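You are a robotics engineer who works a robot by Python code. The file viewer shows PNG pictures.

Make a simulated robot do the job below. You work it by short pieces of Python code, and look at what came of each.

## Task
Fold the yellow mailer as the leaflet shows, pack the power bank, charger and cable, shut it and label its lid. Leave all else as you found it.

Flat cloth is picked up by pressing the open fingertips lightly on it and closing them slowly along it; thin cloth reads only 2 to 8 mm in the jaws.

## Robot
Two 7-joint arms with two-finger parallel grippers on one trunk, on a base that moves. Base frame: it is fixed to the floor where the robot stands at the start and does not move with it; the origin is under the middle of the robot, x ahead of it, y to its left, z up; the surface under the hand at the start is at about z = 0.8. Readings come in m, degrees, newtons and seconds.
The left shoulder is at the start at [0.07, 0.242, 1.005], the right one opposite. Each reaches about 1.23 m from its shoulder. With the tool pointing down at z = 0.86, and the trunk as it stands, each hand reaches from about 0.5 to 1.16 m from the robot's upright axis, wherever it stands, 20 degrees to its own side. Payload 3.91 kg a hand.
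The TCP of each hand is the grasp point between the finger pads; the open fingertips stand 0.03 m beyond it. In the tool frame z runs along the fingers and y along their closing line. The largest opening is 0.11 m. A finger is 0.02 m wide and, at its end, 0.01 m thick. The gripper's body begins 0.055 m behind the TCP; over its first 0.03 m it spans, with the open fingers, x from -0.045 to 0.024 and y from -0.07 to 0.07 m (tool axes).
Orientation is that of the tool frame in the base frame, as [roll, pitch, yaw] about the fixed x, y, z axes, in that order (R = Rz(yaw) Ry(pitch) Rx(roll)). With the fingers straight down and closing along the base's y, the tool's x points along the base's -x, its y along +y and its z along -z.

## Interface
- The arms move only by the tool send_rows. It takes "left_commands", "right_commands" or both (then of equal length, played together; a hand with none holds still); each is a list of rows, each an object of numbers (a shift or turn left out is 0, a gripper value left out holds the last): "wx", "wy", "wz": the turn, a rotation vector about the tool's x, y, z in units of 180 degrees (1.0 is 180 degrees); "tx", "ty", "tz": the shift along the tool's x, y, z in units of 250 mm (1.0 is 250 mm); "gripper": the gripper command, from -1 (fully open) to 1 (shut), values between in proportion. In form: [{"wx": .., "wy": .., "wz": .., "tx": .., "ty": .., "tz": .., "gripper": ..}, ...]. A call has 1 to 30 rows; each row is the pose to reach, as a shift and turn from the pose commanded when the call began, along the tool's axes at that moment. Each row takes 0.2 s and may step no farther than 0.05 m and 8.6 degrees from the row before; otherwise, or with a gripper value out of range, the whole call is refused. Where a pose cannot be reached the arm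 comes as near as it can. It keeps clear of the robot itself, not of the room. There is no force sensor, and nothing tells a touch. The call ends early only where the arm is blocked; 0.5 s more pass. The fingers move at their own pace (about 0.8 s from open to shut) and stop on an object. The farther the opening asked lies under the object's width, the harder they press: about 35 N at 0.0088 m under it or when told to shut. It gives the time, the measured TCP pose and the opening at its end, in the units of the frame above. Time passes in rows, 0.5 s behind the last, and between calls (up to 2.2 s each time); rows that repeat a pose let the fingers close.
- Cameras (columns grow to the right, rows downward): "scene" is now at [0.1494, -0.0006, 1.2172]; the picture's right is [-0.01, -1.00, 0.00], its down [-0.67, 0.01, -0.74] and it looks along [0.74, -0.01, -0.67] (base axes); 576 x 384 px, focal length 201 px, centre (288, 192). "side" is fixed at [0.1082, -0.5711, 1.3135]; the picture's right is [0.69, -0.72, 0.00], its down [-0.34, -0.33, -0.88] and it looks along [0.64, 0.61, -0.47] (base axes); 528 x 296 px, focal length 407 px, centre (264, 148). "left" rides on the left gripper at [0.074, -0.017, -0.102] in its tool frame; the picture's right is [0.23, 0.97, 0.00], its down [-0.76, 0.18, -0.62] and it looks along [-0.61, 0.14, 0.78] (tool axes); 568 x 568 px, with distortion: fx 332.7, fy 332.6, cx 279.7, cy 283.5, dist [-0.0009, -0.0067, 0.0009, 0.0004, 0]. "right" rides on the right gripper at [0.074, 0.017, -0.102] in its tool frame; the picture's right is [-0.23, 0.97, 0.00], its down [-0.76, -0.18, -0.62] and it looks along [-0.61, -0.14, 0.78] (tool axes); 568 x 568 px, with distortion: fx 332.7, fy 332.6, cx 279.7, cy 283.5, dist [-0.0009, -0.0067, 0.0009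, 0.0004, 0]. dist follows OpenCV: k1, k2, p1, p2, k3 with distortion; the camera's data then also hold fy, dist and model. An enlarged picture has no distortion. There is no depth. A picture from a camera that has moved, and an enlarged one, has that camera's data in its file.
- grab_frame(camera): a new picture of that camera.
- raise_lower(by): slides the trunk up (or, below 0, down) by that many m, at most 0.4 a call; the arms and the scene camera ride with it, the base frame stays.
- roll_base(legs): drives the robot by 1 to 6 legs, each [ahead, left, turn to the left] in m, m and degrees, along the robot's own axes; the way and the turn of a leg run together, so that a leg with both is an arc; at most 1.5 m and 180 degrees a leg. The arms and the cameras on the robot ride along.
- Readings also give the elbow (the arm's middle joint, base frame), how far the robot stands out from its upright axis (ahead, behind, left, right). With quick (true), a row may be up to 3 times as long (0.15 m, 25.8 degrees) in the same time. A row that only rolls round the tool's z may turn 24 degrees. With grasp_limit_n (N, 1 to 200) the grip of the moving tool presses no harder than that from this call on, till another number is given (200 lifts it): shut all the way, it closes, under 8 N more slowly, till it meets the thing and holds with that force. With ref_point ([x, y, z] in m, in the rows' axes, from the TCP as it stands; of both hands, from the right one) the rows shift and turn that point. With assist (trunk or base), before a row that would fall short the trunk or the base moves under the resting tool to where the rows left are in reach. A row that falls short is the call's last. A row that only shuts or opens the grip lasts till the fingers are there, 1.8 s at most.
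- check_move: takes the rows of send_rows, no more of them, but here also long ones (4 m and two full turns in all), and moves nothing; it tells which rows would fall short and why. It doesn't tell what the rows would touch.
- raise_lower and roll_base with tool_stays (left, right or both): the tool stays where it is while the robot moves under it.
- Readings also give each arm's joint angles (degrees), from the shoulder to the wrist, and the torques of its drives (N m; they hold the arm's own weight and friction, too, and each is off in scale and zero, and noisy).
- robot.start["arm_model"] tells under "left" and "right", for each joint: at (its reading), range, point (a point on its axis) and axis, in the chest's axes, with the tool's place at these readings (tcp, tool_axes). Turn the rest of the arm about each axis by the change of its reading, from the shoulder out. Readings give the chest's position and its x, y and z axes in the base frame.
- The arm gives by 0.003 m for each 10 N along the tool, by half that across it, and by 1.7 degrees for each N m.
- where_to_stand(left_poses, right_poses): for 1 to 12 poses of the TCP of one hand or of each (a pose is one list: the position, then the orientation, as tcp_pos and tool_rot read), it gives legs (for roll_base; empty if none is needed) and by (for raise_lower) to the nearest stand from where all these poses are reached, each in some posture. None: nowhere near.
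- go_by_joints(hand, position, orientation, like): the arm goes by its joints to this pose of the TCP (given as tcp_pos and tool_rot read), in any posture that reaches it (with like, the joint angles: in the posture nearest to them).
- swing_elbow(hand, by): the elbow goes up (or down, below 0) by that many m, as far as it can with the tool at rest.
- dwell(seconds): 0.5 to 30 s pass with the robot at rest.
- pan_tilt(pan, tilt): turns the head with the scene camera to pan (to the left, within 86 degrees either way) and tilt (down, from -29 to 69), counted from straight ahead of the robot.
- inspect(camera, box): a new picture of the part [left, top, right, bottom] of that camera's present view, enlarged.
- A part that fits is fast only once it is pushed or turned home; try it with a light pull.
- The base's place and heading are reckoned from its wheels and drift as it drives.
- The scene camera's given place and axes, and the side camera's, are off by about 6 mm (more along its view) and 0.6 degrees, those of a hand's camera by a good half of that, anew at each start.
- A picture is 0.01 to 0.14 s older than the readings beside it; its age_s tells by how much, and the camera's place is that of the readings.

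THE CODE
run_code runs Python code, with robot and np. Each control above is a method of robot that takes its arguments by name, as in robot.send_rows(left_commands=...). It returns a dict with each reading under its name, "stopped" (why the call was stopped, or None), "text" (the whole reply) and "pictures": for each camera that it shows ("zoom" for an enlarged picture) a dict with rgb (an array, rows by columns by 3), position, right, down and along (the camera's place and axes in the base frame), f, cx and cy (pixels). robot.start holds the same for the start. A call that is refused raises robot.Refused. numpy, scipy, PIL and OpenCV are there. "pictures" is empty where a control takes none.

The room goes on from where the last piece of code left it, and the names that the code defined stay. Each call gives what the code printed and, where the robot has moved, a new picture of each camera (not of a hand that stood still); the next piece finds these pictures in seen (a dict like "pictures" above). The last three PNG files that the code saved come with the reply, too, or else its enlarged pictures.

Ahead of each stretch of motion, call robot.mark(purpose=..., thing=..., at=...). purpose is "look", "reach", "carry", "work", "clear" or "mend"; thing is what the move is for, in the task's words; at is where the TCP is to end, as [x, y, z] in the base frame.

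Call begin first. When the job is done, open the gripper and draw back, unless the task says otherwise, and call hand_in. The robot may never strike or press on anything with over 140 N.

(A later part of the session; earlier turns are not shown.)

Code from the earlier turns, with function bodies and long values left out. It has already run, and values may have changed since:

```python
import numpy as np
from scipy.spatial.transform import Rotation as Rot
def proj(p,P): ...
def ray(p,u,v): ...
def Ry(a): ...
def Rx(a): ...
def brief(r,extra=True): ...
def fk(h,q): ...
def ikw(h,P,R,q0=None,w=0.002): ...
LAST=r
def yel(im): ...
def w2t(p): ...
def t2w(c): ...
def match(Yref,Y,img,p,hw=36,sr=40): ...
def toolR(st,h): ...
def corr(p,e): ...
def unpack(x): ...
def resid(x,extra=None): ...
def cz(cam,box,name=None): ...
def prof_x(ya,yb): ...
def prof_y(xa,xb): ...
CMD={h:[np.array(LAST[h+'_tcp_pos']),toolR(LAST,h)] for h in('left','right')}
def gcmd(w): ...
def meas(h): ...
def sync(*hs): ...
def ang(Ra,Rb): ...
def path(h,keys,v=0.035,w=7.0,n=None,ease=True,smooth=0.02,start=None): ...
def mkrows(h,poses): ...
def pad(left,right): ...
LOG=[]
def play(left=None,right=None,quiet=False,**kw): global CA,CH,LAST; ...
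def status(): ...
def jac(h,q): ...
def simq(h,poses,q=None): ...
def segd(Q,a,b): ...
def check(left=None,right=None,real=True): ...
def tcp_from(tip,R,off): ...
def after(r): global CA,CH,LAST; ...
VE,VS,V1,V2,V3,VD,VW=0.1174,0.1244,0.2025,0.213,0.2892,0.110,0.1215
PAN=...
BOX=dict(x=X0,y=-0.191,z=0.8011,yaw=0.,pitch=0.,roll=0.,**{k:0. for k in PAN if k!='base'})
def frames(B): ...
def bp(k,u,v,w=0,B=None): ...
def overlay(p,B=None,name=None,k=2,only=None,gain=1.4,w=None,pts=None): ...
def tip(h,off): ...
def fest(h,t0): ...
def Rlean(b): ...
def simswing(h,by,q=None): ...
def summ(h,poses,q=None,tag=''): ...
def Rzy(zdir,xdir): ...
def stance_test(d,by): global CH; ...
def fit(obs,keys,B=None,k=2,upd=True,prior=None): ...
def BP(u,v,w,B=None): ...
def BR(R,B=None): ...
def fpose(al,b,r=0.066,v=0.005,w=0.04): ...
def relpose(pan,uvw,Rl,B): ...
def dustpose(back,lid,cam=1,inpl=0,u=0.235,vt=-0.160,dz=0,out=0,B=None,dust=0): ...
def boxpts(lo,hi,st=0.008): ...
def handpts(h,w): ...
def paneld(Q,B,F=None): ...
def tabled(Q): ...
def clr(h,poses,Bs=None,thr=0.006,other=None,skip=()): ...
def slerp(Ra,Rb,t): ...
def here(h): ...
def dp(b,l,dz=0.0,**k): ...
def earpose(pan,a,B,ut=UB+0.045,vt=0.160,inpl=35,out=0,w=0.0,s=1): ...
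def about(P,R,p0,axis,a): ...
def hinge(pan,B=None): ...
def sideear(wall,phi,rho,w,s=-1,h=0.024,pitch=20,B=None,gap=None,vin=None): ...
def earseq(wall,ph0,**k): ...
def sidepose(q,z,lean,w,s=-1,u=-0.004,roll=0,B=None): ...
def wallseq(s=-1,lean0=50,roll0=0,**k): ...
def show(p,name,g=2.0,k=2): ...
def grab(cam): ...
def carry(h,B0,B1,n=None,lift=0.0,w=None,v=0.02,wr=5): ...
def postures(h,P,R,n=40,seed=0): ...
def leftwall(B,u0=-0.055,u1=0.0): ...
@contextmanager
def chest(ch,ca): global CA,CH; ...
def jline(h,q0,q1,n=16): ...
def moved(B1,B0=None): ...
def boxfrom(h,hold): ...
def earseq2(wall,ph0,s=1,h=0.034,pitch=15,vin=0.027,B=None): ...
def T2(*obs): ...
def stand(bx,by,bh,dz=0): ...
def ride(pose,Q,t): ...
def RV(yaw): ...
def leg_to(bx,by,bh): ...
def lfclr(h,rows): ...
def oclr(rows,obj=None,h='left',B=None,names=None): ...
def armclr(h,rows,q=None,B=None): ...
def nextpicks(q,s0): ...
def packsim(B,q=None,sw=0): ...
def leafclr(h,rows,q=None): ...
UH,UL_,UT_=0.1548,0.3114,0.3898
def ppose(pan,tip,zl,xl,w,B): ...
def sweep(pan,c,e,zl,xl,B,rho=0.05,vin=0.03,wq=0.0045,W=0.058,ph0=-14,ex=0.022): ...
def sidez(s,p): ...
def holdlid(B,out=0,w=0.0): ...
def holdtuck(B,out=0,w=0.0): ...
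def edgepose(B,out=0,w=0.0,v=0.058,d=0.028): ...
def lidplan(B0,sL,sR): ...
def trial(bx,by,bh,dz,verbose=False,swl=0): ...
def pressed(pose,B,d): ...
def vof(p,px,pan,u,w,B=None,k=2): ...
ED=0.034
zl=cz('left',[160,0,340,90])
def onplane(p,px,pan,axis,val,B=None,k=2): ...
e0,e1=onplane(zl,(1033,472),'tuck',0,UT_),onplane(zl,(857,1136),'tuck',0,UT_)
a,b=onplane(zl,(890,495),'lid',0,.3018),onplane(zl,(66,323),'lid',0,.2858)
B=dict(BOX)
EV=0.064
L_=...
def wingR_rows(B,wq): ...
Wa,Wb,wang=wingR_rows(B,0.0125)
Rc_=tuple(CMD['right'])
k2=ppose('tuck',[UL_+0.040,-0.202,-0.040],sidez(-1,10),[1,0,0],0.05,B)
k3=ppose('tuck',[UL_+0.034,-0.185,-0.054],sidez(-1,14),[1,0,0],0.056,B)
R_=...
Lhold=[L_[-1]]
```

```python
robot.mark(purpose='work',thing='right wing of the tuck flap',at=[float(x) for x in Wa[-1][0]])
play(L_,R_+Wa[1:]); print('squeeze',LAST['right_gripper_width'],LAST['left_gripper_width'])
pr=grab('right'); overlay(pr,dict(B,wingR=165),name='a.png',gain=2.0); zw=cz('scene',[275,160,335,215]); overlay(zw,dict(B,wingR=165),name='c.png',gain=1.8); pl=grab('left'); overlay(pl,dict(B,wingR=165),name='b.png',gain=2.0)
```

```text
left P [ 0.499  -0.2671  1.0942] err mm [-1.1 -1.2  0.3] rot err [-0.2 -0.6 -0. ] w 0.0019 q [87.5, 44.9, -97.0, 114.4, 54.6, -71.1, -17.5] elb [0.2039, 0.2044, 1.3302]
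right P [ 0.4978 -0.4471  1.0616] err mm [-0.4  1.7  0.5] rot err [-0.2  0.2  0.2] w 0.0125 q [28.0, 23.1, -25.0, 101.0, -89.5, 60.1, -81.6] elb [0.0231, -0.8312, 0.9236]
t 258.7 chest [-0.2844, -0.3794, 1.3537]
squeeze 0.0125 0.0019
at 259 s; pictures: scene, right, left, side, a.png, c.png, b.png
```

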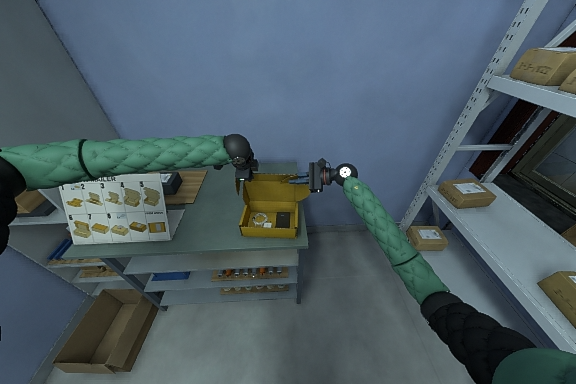

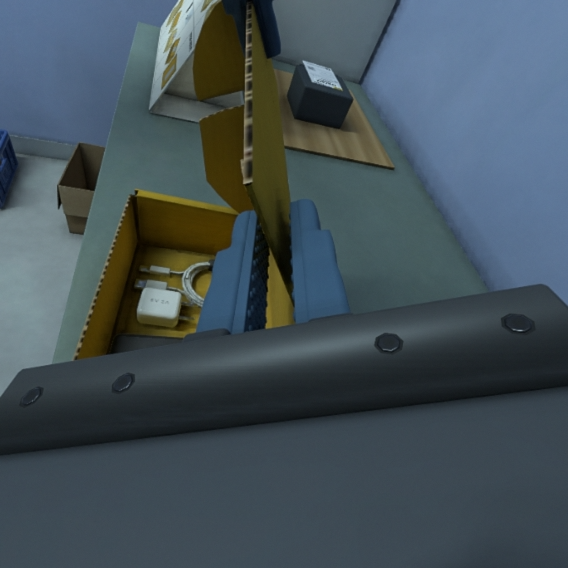

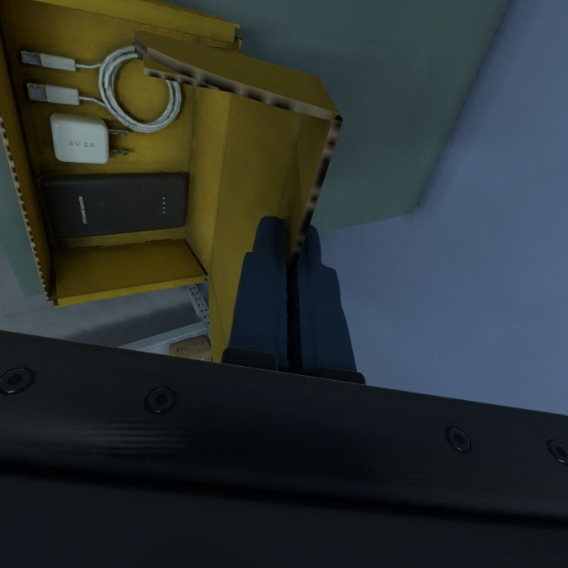

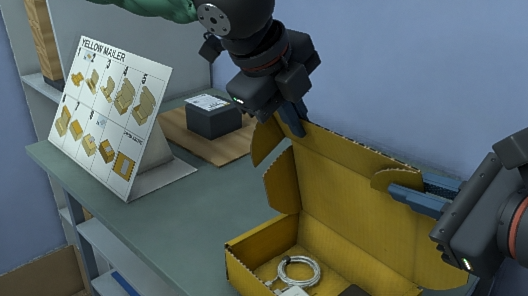

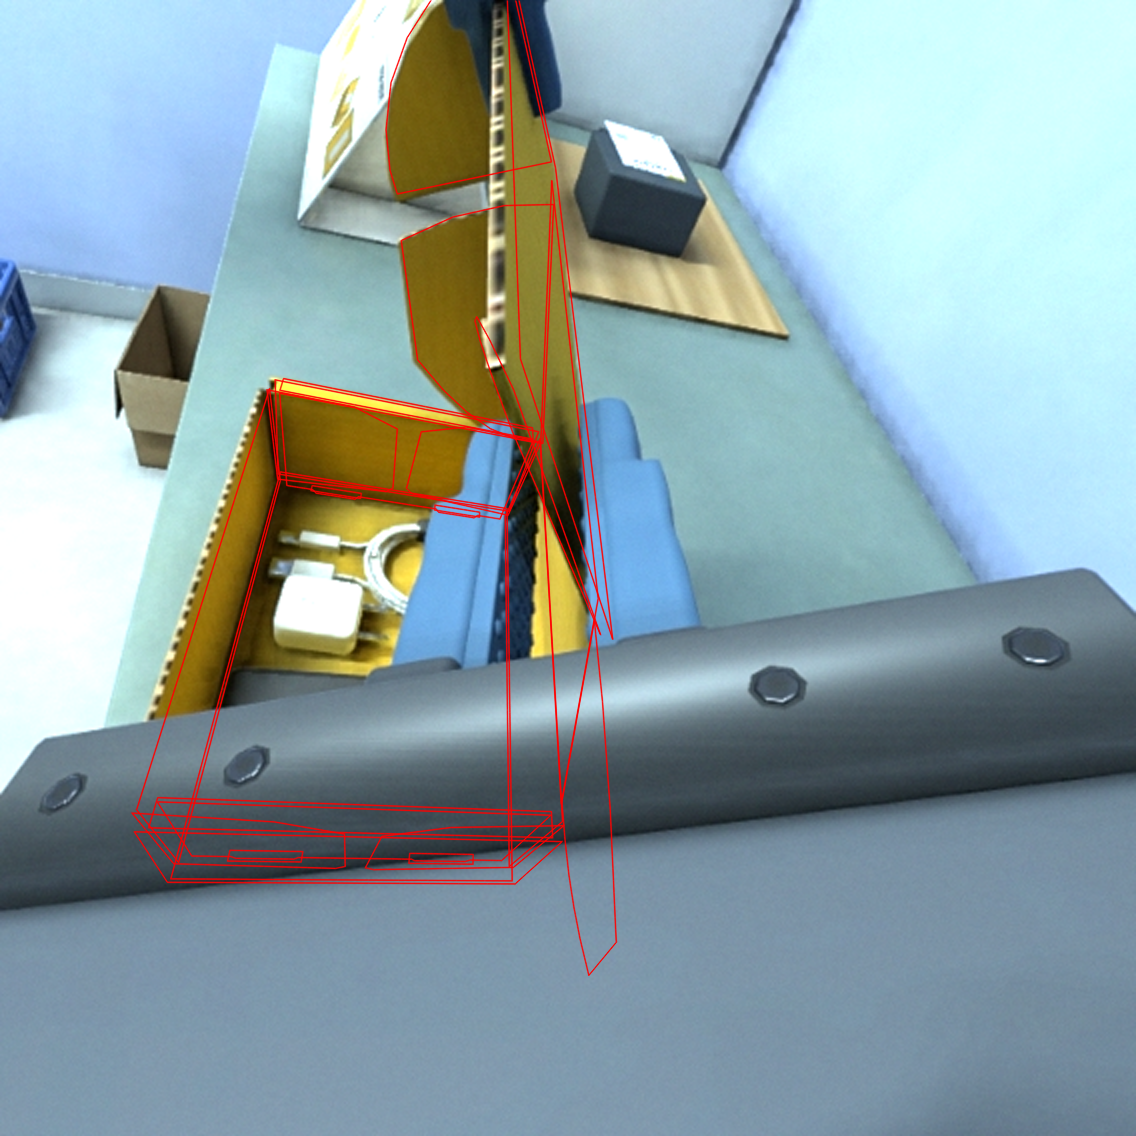

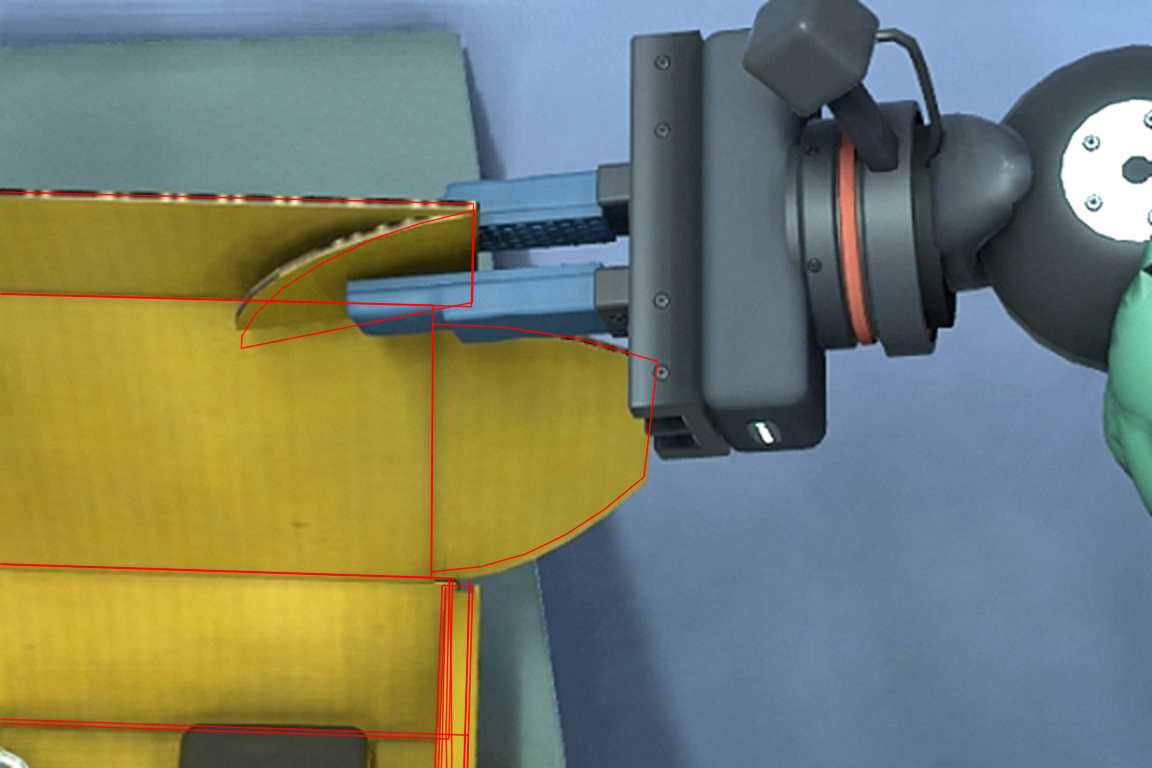

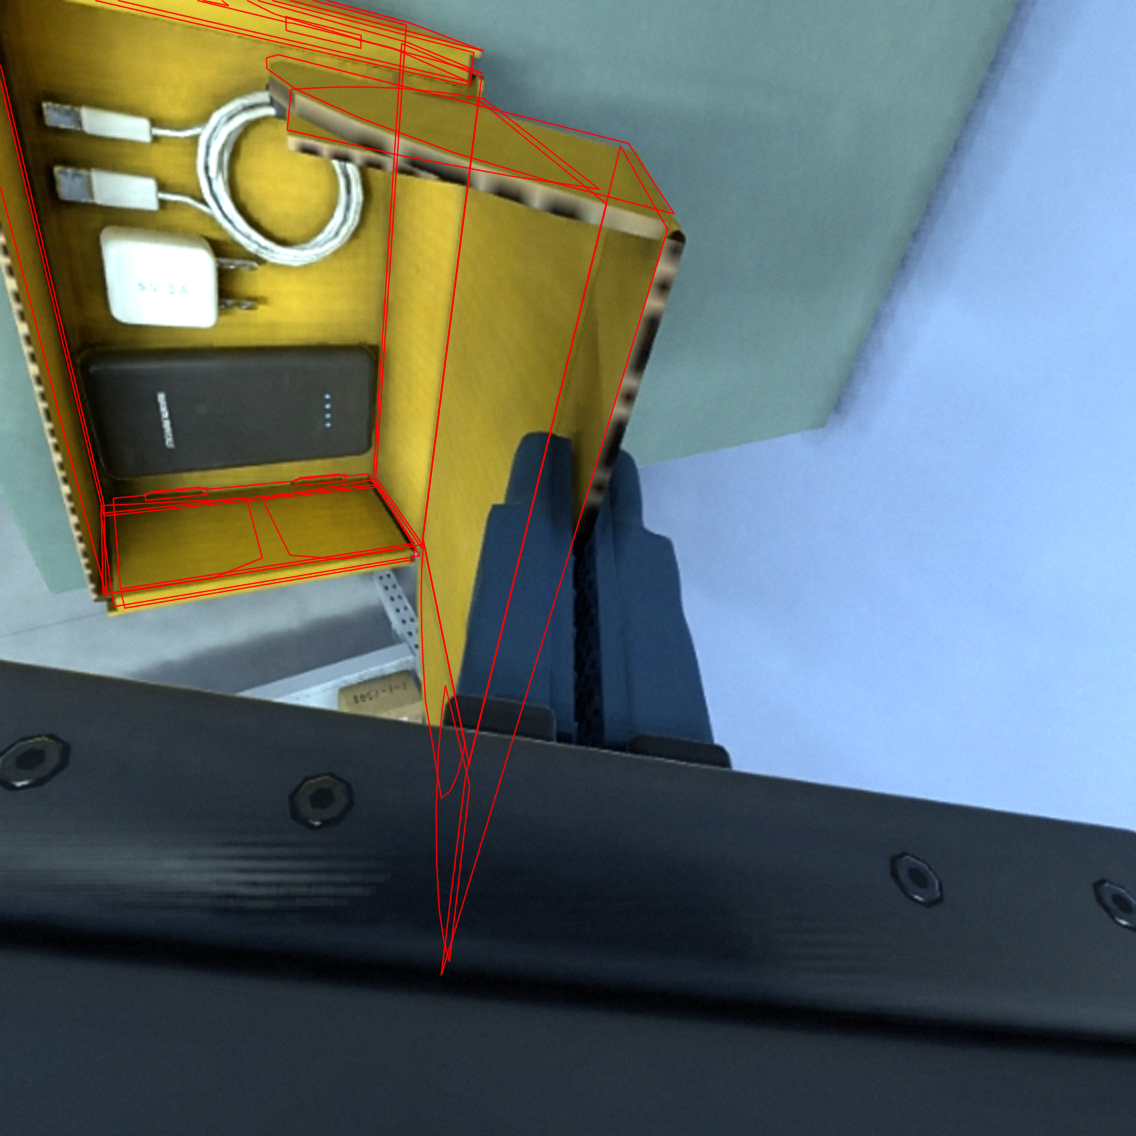

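```python
import inspect as _i
robot.mark(purpose="clear",thing="right wing of the mailer's tuck flap",at=[float(x) for x in Wb[-1][0]])
r=play(right=Wb)
ps=grab('scene'); pr=grab('right')
B=dict(BOX,wingR=90.0)
overlay(pr,B,'a.png',gain=1.2,only=['wing','tuck','lid','dust'])
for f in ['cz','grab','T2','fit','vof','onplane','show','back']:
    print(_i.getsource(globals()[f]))
print(proj(ps,BP('wingR',[UL_+0.03,-VW-0.04,0],B)) if False else '')
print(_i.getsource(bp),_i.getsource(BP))
print(PAN['wingR'],PAN['dustR'],PAN['tuck'],PAN['lid'])
```

```text
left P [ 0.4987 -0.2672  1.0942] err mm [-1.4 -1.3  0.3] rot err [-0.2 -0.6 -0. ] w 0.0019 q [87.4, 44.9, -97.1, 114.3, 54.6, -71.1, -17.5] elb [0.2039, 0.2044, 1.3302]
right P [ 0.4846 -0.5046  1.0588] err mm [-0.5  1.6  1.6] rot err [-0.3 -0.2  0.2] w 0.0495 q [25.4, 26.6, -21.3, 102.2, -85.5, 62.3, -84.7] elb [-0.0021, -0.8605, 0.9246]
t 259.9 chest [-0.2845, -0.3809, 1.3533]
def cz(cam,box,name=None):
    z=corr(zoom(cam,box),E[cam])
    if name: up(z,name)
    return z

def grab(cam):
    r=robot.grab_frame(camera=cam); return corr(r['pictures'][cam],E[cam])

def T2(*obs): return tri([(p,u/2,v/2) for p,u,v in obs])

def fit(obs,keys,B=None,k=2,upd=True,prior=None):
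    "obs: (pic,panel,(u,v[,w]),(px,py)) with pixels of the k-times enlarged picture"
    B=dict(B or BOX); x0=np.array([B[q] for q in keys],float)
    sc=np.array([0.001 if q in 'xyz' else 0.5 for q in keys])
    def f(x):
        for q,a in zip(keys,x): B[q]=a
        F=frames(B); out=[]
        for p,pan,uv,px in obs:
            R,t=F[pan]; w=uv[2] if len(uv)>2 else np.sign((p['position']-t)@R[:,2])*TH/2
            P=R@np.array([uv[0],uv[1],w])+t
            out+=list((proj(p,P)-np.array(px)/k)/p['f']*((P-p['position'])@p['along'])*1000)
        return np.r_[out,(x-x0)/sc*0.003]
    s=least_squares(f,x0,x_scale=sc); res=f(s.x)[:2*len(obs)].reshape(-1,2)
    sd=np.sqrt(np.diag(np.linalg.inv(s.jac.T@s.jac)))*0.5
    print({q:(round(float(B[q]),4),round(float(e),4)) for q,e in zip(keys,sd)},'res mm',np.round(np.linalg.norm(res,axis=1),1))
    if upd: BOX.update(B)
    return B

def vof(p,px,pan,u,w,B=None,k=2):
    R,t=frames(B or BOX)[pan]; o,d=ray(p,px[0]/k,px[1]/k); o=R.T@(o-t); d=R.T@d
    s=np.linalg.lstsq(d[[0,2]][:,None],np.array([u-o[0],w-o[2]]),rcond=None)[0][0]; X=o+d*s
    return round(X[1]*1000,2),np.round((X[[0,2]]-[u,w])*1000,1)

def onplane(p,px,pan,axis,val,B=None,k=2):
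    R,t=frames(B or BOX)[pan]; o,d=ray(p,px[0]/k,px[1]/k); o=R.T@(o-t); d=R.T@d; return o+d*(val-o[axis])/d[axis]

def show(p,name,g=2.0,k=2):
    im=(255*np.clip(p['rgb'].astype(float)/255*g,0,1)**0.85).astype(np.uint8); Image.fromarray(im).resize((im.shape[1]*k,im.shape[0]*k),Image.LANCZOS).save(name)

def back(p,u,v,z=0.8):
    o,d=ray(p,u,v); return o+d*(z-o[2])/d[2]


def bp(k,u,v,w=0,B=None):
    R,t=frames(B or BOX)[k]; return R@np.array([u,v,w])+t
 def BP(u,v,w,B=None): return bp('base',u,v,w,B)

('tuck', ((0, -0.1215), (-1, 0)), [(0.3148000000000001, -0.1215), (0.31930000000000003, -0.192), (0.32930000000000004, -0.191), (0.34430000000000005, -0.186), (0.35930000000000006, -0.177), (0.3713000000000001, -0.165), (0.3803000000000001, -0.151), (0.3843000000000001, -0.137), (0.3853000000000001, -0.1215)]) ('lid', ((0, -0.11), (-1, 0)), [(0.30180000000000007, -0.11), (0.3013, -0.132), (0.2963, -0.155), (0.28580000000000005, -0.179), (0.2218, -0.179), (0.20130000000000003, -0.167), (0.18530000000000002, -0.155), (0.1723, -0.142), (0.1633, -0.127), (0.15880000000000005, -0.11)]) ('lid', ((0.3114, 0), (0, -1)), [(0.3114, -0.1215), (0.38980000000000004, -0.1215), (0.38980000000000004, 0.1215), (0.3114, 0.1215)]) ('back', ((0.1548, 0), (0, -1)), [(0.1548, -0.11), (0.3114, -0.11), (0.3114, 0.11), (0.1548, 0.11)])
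at 260 s; pictures: scene, right, side, a.png
```

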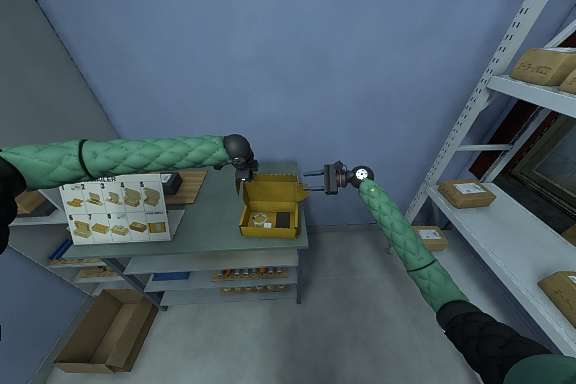

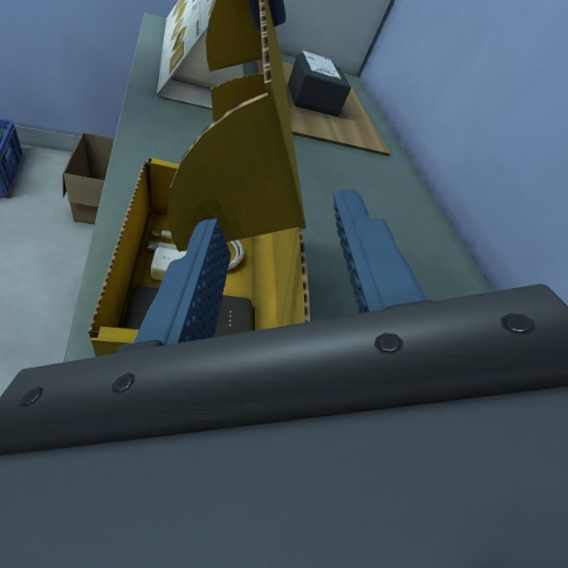

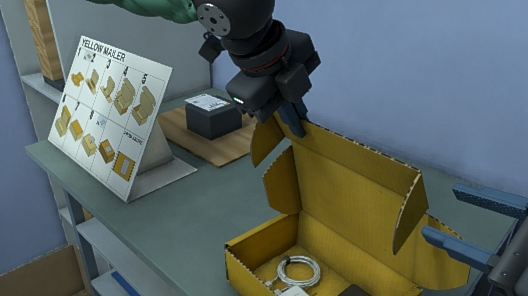

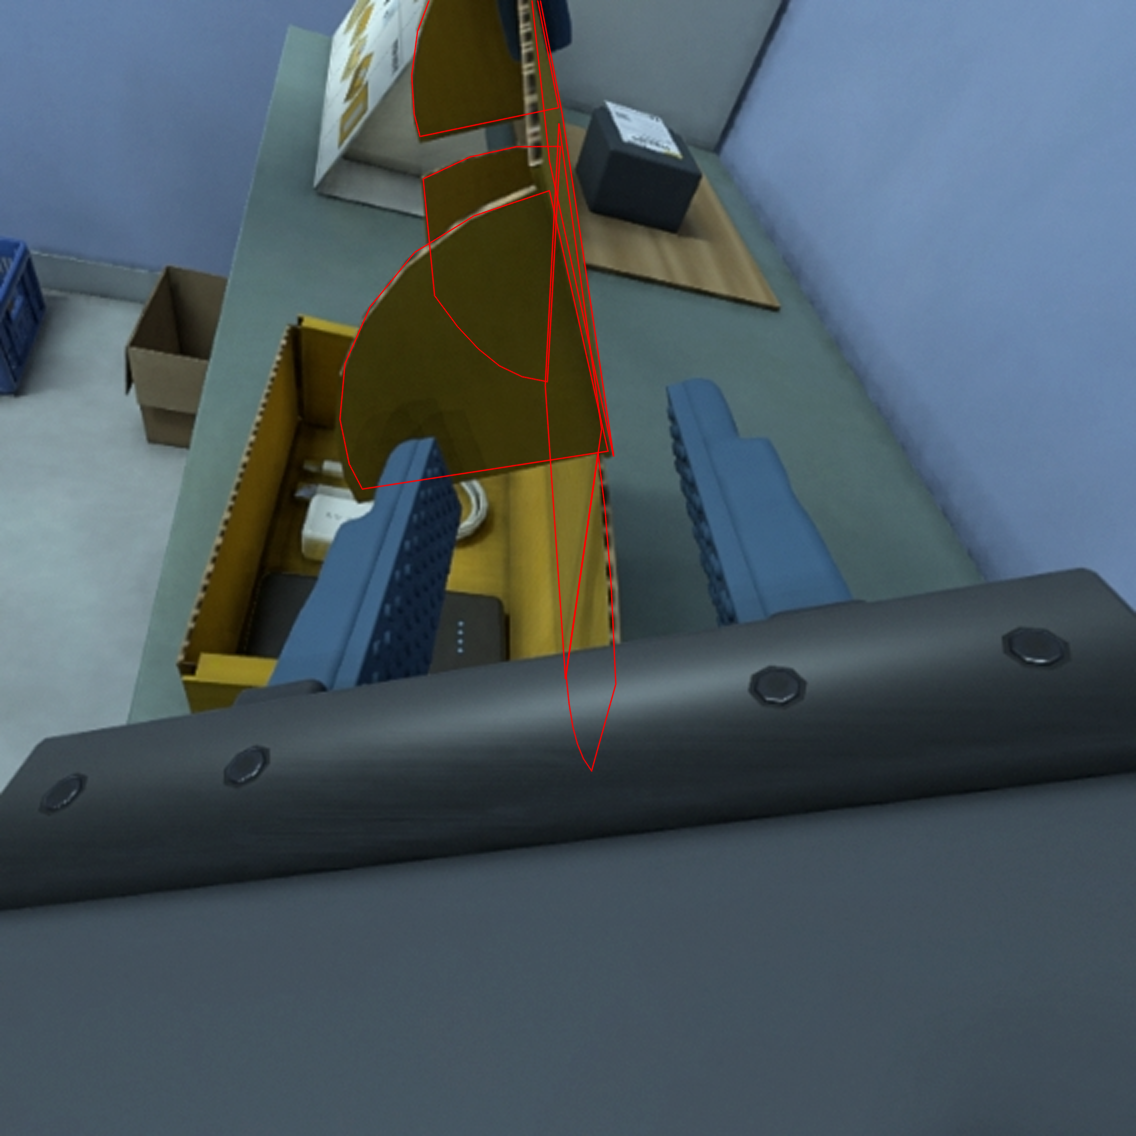

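```python
c=proj(ps,bp('wingR',UL_+0.04,-VW-0.035,0,B)); print(c)
z1=cz('scene',[c[0]-16,c[1]-16,c[0]+16,c[1]+16]); print(z1['rgb'].shape)
show(z1,'a.png',g=1.6,k=2)
overlay(z1,B,'b.png',gain=1.6,only=['wingR','tuck','dustR'])
pl=grab('left'); overlay(pl,B,'c.png',gain=1.6,only=['wing','tuck','lid','dust'])
R,t=frames(B)['tuck']; print(R.T@(ps['position']-t))
```

```text
[297.2771 186.4994]
(384, 576, 3)
[ 1.1025 -0.1247  0.3053]
at 260 s; pictures: a.png, b.png, c.png
```

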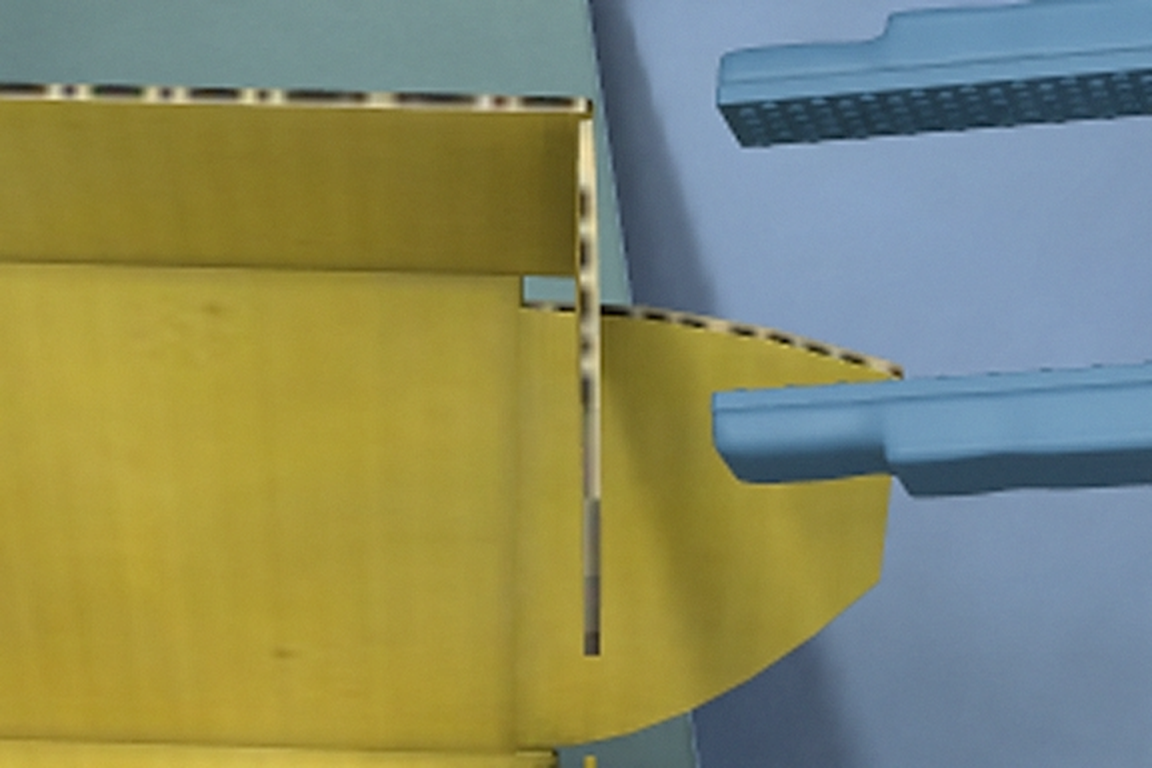

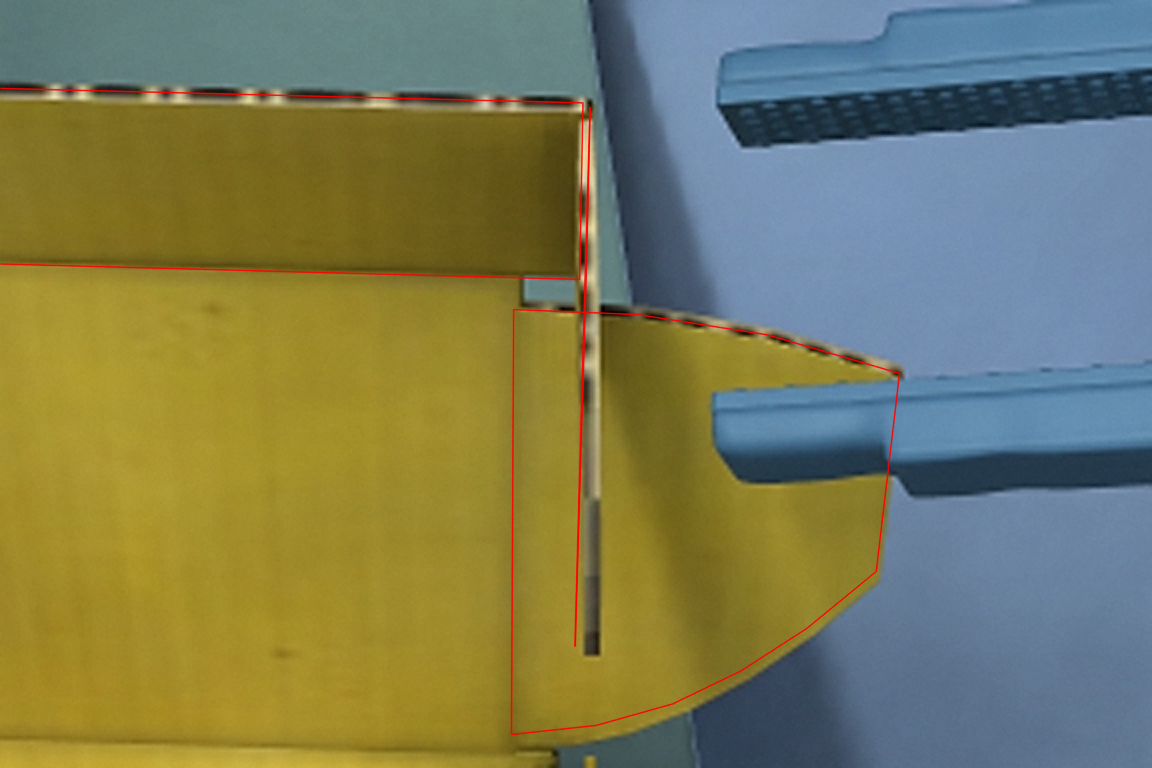

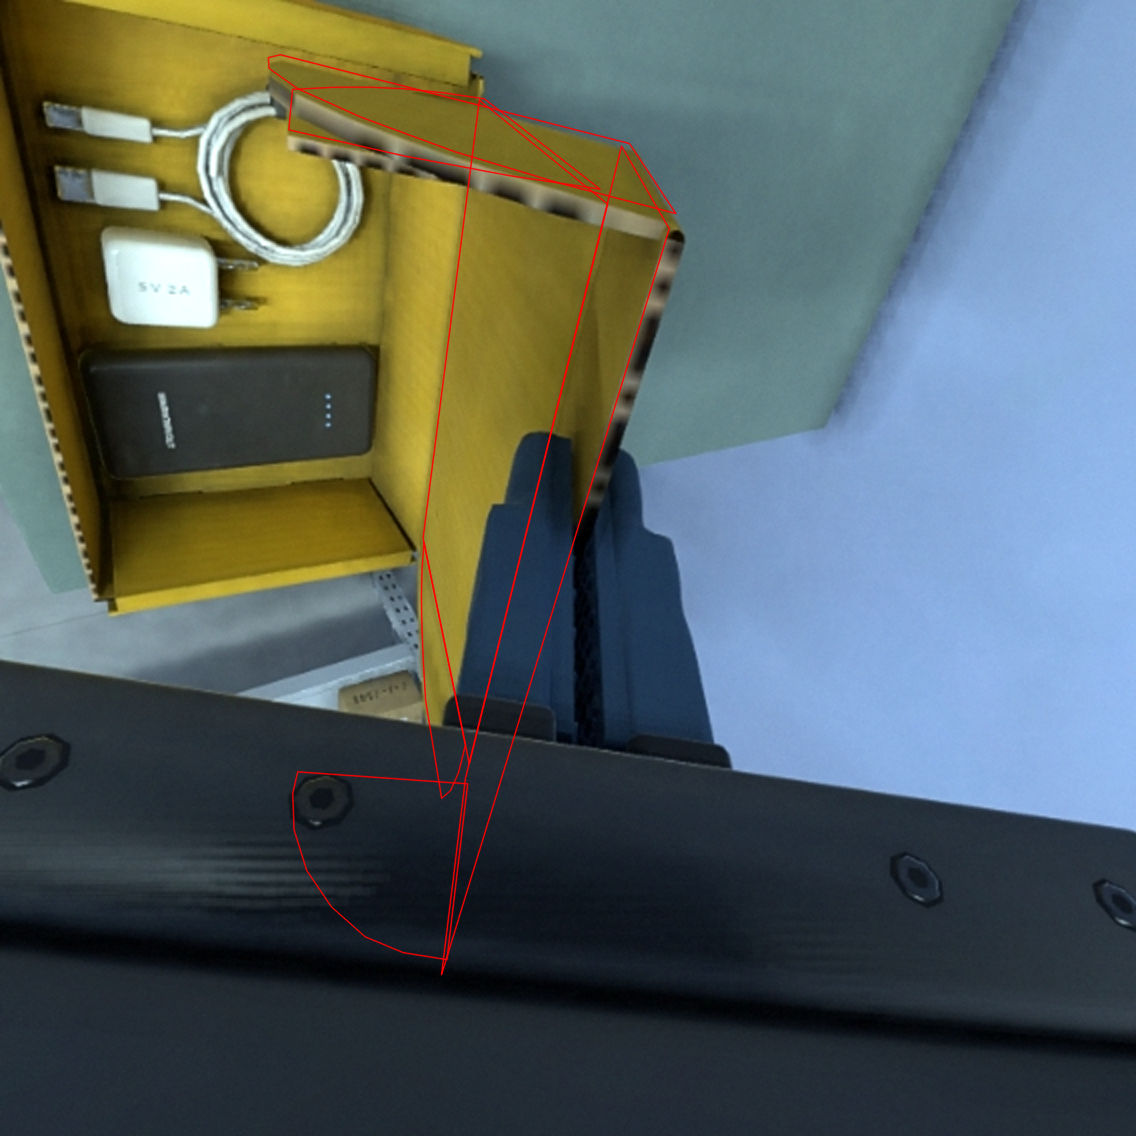

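```python
print(list(LOG[-1][0].keys()))
for L,c in LOG[-16:]:
    print(round(L['time'],1) if 'time' in L else '', {k:(np.round(v,4) if not isinstance(v,str) else v) for k,v in L.items() if 'open' in k or k.endswith('tcp_pos')})
print([ (np.round(r[0],4),r[2]) for r in Wa])
Bw=fit([(z1,'wingR',(0.3193,-0.192,0),(592,652))],['wingR'],B=B,upd=False)
print(vof(z1,(592,652),'tuck',0.3193,0.0705,B), vof(z1,(585,112),'tuck',0.3853,0.0,B), vof(z1,(590,400),'tuck',0.3713,0.0435,B))
print(vof(z1,(522,290),'lid',0.306,0.0,B),vof(z1,(577,270),'tuck',0.3114,0.0,B))
```

```text
['stopped', 'text', 'clock', 'left_tcp_pos', 'left_tool_rot', 'left_gripper_width', 'left_joint angles', 'left_joint torques', 'left_elbow', 'right_tcp_pos', 'right_tool_rot', 'right_gripper_width', 'right_joint angles', 'right_joint torques', 'right_elbow', "right joints allow a turn about the tool's z of", 'trunk travel left (down, up)', 'robot x, y, heading', 'stands out', 'chest position', 'chest axes', 'head pan, tilt']
 {'left_tcp_pos': array([0.713 , 0.1437, 0.875 ]), 'right_tcp_pos': array([ 0.4392, -0.6009,  0.9694])}
 {'left_tcp_pos': array([ 0.4931, -0.2661,  0.8385]), 'right_tcp_pos': array([ 0.4394, -0.6012,  0.9689])}
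 {'left_tcp_pos': array([ 0.4686, -0.259 ,  1.0618]), 'right_tcp_pos': array([ 0.4394, -0.6011,  0.9691])}
 {'left_tcp_pos': array([ 0.1723, -0.4275,  1.0619]), 'right_tcp_pos': array([ 0.1212, -0.7658,  0.969 ])}
 {'left_tcp_pos': array([ 0.1738, -0.4262,  0.9522]), 'right_tcp_pos': array([ 0.1214, -0.7659,  0.8591])}
 {'left_tcp_pos': array([ 0.6007, -0.3674,  1.1648]), 'right_tcp_pos': array([ 0.5434, -0.5582,  0.9372])}
 {'left_tcp_pos': array([ 0.5389, -0.3701,  1.0999]), 'right_tcp_pos': array([ 0.5508, -0.4639,  0.9398])}
 {'left_tcp_pos': array([ 0.5501, -0.3711,  1.0296]), 'right_tcp_pos': array([ 0.5527, -0.4635,  0.9385])}
 {'left_tcp_pos': array([ 0.6026, -0.1858,  1.1247]), 'right_tcp_pos': array([ 0.478 , -0.5686,  1.0367])}
 {'left_tcp_pos': array([ 0.6028, -0.1856,  1.1243]), 'right_tcp_pos': array([ 0.4887, -0.4652,  1.0786])}
 {'left_tcp_pos': array([ 0.509 , -0.2347,  1.083 ]), 'right_tcp_pos': array([ 0.4903, -0.4657,  1.0788])}
 {'left_tcp_pos': array([ 0.5135, -0.1604,  1.084 ]), 'right_tcp_pos': array([ 0.4901, -0.4652,  1.0788])}
 {'left_tcp_pos': array([ 0.5493, -0.2294,  0.9912]), 'right_tcp_pos': array([ 0.4899, -0.4654,  1.0784])}
 {'left_tcp_pos': array([ 0.4771, -0.2712,  1.132 ]), 'right_tcp_pos': array([ 0.4878, -0.4636,  1.0773])}
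 {'left_tcp_pos': array([ 0.499 , -0.2671,  1.0942]), 'right_tcp_pos': array([ 0.4978, -0.4471,  1.0616])}
 {'left_tcp_pos': array([ 0.4987, -0.2672,  1.0942]), 'right_tcp_pos': array([ 0.4846, -0.5046,  1.0588])}
[(array([ 0.5352, -0.5269,  1.0875]), 0.056), (array([ 0.5233, -0.5293,  1.0808]), 0.056), (array([ 0.5115, -0.5273,  1.0738]), 0.056), (array([ 0.5008, -0.5213,  1.0672]), 0.056), (array([ 0.4924, -0.5117,  1.0617]), 0.056), (array([ 0.4869, -0.4996,  1.0578]), 0.056), (array([ 0.485 , -0.486 ,  1.0558]), 0.056), (array([ 0.4885, -0.4728,  1.057 ]), 0.056), (array([ 0.4961, -0.4627,  1.0608]), 0.056), (array([ 0.491 , -0.452 ,  1.0572]), 0.04), (array([ 0.4941, -0.4484,  1.0587]), 0.022), (array([ 0.4982, -0.4488,  1.0611]), 0.0125), (array([ 0.4982, -0.4488,  1.0611]), 0.0125), (array([ 0.4982, -0.4488,  1.0611]), 0.0125)]
{'wingR': (86.7674, 0.4059)} res mm [1.]
(np.float64(-125.53), array([-0.3,  0.8])) (np.float64(-121.85), array([-0.3,  0.7])) (np.float64(-123.99), array([-0.4,  1.2]))
(np.float64(-111.41), array([ 0., -0.])) (np.float64(-121.0), array([ 0.2, -0.5]))
at 260 s; pictures: none, as the robot has not moved
```

```python
for L,c in LOG[-10:]:
    print(round(L['clock'],1), round(L['left_gripper_width'],4), round(L['right_gripper_width'],4), np.round(L['left_tcp_pos'],4), np.round(L['left_tool_rot'],1), np.round(c['left'][0],4))
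# tip positions in the tuck frame for the left wing squeeze
def Rfrom(rpy): return Rot.from_euler('xyz',rpy,degrees=True).as_matrix()
for k in (-6,-5):
    L=LOG[k][0]
    for Bq in [dict(BOX,lid=17,tuck=16)]:
        R,t=frames(Bq)['tuck']; tip=np.array(L['left_tcp_pos'])+Rfrom(L['left_tool_rot'])[:,2]*0.03
        print(k,R.T@(tip-t), R.T@Rfrom(L['left_tool_rot']))
L=LOG[-2][0]; R,t=frames(BOX)['tuck']; tip=np.array(L['right_tcp_pos'])+Rfrom(L['right_tool_rot'])[:,2]*0.03
print(R.T@(tip-t), R.T@Rfrom(L['right_tool_rot']))
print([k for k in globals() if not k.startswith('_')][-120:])
```

```text
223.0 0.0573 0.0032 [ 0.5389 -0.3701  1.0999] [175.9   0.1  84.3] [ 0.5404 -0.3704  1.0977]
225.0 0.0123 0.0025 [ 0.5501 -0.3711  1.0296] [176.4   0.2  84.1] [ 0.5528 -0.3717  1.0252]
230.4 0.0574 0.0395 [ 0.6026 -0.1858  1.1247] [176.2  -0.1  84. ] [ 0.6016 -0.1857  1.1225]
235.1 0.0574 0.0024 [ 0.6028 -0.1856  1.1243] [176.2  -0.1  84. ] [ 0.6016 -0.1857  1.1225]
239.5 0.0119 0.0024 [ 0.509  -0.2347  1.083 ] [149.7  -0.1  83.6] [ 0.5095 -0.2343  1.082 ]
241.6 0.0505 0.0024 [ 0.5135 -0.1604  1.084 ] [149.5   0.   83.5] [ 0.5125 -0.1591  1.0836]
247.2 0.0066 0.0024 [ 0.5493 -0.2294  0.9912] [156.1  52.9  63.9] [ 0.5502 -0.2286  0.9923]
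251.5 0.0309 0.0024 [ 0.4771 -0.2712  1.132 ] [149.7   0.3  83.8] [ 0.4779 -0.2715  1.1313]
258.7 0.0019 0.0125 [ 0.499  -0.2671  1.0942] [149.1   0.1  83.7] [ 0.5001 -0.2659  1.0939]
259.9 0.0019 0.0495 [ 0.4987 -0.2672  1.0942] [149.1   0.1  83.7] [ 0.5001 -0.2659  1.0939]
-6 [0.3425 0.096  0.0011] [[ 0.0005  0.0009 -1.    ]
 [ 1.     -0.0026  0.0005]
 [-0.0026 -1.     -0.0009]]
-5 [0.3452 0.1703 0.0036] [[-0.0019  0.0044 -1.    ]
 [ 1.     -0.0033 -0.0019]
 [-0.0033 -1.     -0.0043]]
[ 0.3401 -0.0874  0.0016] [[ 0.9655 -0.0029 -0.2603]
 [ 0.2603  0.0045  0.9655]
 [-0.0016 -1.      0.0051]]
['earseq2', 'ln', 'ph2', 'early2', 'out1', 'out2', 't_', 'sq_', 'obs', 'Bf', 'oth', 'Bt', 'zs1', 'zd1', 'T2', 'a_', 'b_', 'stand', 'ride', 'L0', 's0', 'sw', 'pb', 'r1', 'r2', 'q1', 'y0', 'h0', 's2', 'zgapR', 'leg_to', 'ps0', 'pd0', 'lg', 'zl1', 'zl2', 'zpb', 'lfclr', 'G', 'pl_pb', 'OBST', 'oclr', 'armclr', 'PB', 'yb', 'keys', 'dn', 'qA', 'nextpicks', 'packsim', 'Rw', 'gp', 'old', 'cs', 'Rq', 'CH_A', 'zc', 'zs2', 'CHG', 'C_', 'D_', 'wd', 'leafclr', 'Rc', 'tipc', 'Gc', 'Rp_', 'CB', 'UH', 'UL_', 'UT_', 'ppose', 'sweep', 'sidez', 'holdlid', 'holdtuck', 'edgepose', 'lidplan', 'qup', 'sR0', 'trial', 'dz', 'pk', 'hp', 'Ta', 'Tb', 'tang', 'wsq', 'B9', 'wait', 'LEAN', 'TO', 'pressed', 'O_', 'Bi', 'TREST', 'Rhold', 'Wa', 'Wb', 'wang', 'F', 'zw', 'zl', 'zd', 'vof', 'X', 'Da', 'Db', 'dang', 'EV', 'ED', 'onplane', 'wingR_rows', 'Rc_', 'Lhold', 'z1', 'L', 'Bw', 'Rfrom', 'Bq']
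at 260 s; pictures: none, as the robot has not moved
```

```python
Wa2,Wb2,wang2=wingR_rows(BOX,0.0055)
rows=[(Wa2[7][0]*0.5+Wb[-1][0]*0.5,Wa2[7][1],0.05),(Wa2[8][0],Wa2[8][1],0.05),Wa2[9],Wa2[10],(Wa2[11][0],Wa2[11][1],0.009),Wa2[11],Wa2[11],Wa2[11]]
Rt,tt=frames(BOX)['tuck']
for P,R,w in rows: print(np.round(Rt.T@(P+R[:,2]*0.03-tt),4),w)
robot.mark(purpose="work",thing="right wing of the mailer's tuck flap (crease it tighter)",at=[float(x) for x in rows[-1][0]])
r=play(right=rows)
pr=grab('right'); z1=cz('scene',[c[0]-16,c[1]-16,c[0]+16,c[1]+16]); show(z1,'a.png',g=1.6,k=2)
L=LAST; tip=np.array(L['right_tcp_pos'])+Rfrom(L['right_tool_rot'])[:,2]*0.03; print(Rt.T@(tip-tt))
overlay(pr,dict(BOX,wingR=175.),'b.png',gain=1.4,only=['wingR','tuck'])
```

```text
[ 0.3394 -0.1307  0.0091] 0.05
[ 0.3394 -0.103   0.0018] 0.05
[ 0.3394 -0.093   0.009 ] 0.04
[ 0.3394 -0.089   0.006 ] 0.022
[ 0.3394 -0.089   0.0012] 0.009
[ 0.3394 -0.089   0.0012] 0.0055
[ 0.3394 -0.089   0.0012] 0.0055
[ 0.3394 -0.089   0.0012] 0.0055
left P [ 0.4988 -0.2671  1.0945] err mm [-1.3 -1.2  0.6] rot err [-0.  -0.3  0.2] w 0.0019 q [87.5, 44.8, -97.1, 114.3, 54.9, -71.4, -17.6] elb [0.2026, 0.2027, 1.3334]
right P [ 0.4973 -0.449   1.0592] err mm [-0.9 -0.2 -1.9] rot err [-0.2 -0.1  0.2] w 0.0074 q [27.8, 22.7, -24.6, 100.8, -89.6, 60.7, -82.3] elb [0.0248, -0.8293, 0.9224]
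t 262.6 chest [-0.2837, -0.3805, 1.3541]
Traceback (most recent call last):
  File "code158", line 7, in <module>
    pr=grab('right'); z1=cz('scene',[c[0]-16,c[1]-16,c[0]+16,c[1]+16]); show(z1,'a.png',g=1.6,k=2)
                                     ~^^^
KeyError: 0
at 263 s; pictures: scene, right, side
```

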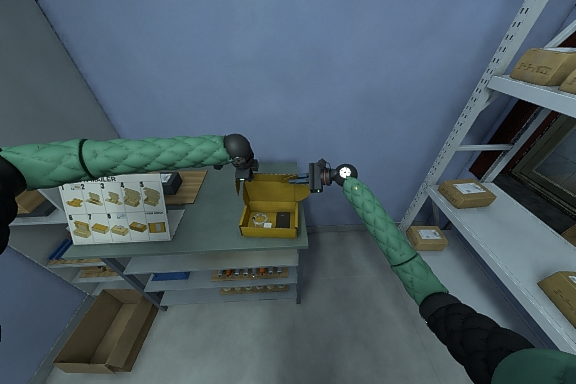

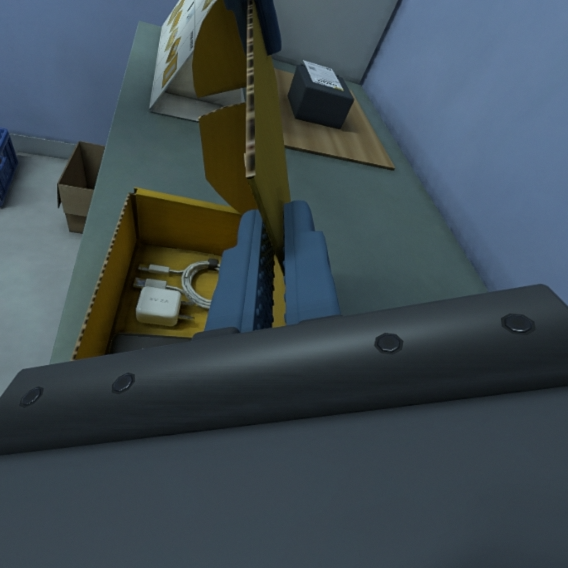

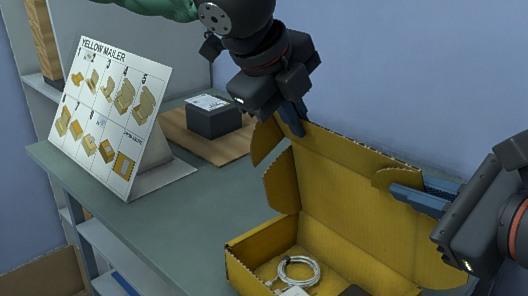

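```python
ZB=[281,170.5,313,202.5]
z1=cz('scene',ZB); show(z1,'a.png',g=1.6,k=2)
L=LAST; tip=np.array(L['right_tcp_pos'])+Rfrom(L['right_tool_rot'])[:,2]*0.03; print(Rt.T@(tip-tt))
zr=cz('right',[190,20,370,330]); show(zr,'b.png',g=1.8,k=2)
```

```text
[ 0.3382 -0.0893  0.003 ]
at 263 s; pictures: a.png, b.png
```

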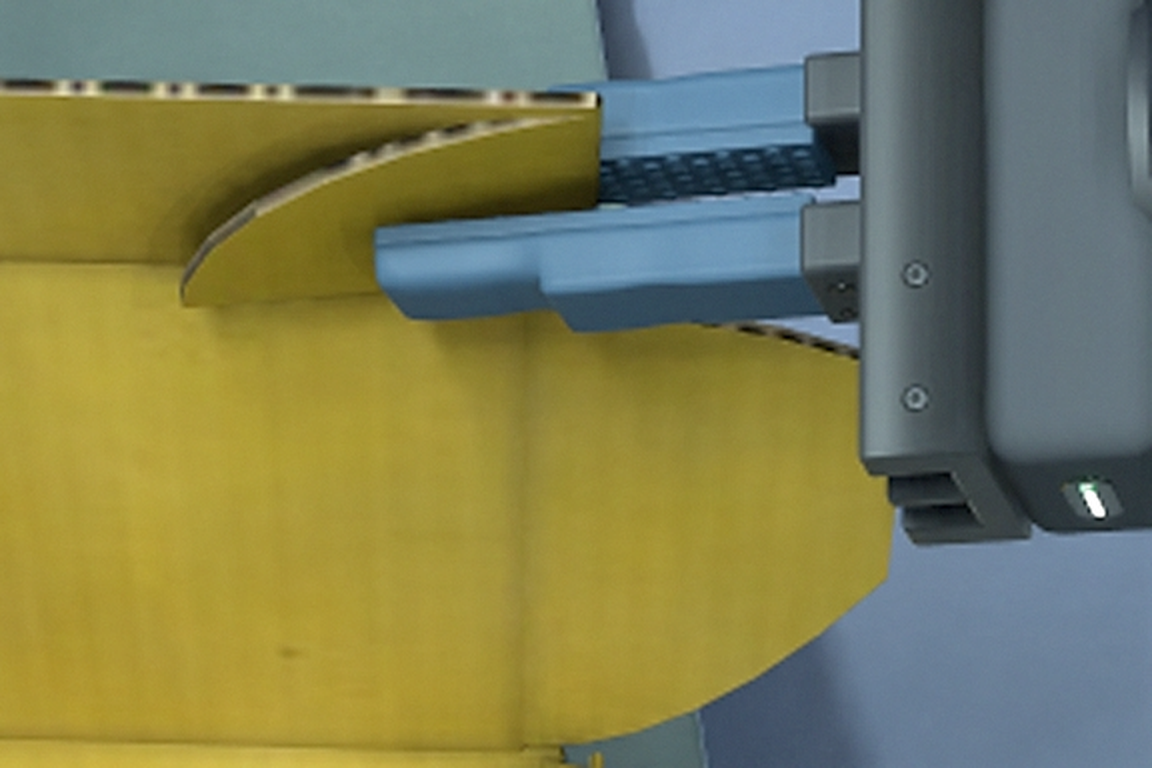

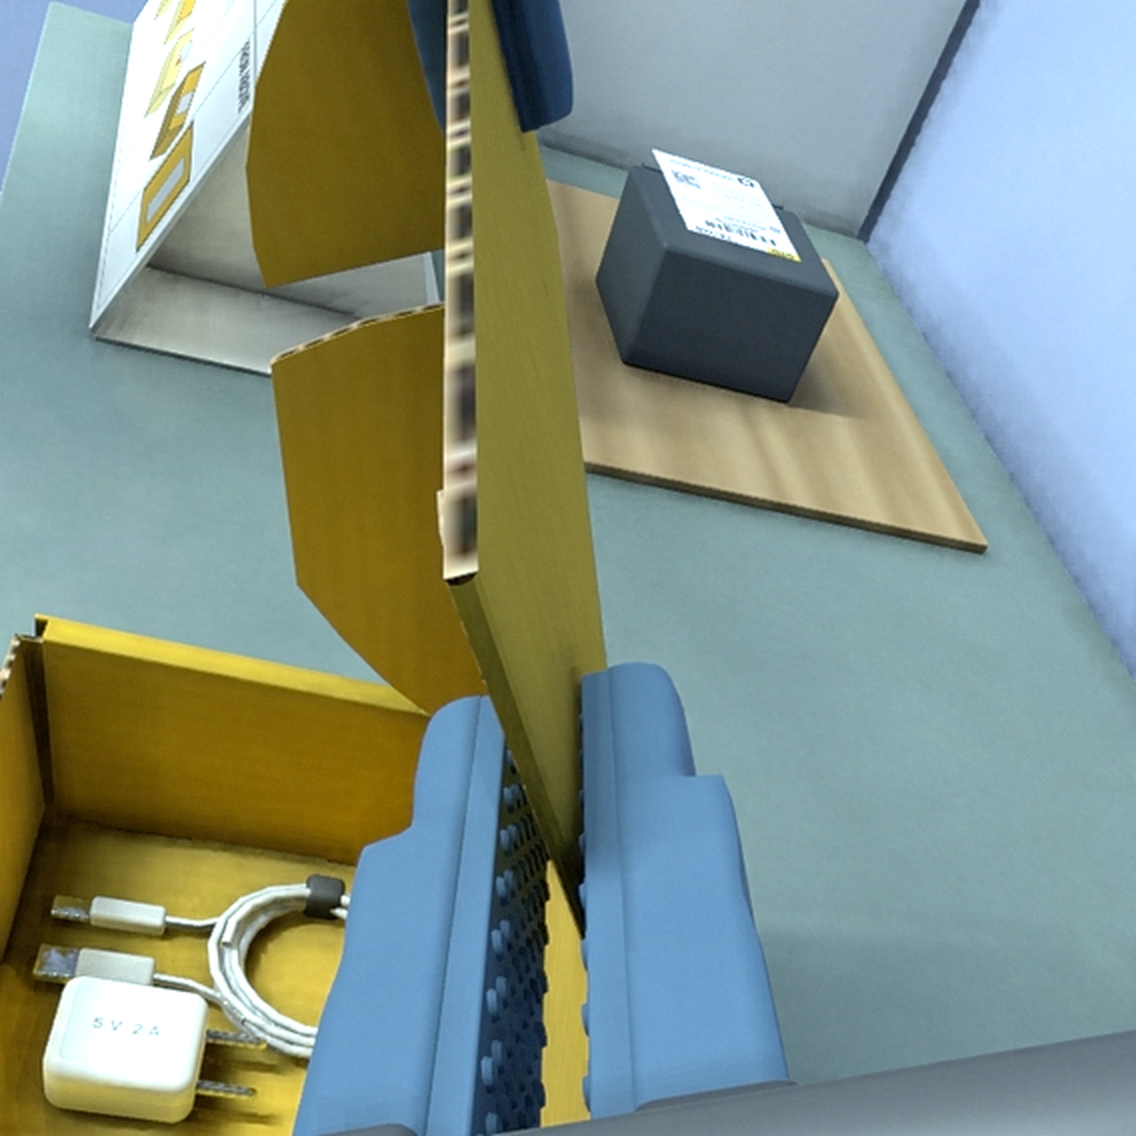

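```python
robot.mark(purpose="clear",thing="right wing of the mailer's tuck flap",at=[float(x) for x in Wb2[-1][0]])
r=play(right=Wb2)
B=dict(BOX,wingR=90.0)
z1=cz('scene',ZB); overlay(z1,B,'a.png',gain=1.6,only=['wingR','tuck','dustR'])
```

```text
left P [ 0.4988 -0.2668  1.0954] err mm [-1.3 -0.9  1.5] rot err [-0.1 -0.5 -0.1] w 0.0019 q [87.5, 44.9, -97.0, 114.3, 54.9, -71.1, -17.7] elb [0.2022, 0.2015, 1.3333]
right P [ 0.4846 -0.5066  1.0577] err mm [-0.5 -0.4  0.5] rot err [-0.1 -0.1  0.1] w 0.0501 q [25.2, 26.8, -21.2, 102.3, -85.2, 62.1, -84.7] elb [-0.0016, -0.8632, 0.9258]
t 264.5 chest [-0.2845, -0.38, 1.3537]
at 265 s; pictures: scene, right, side, a.png
```

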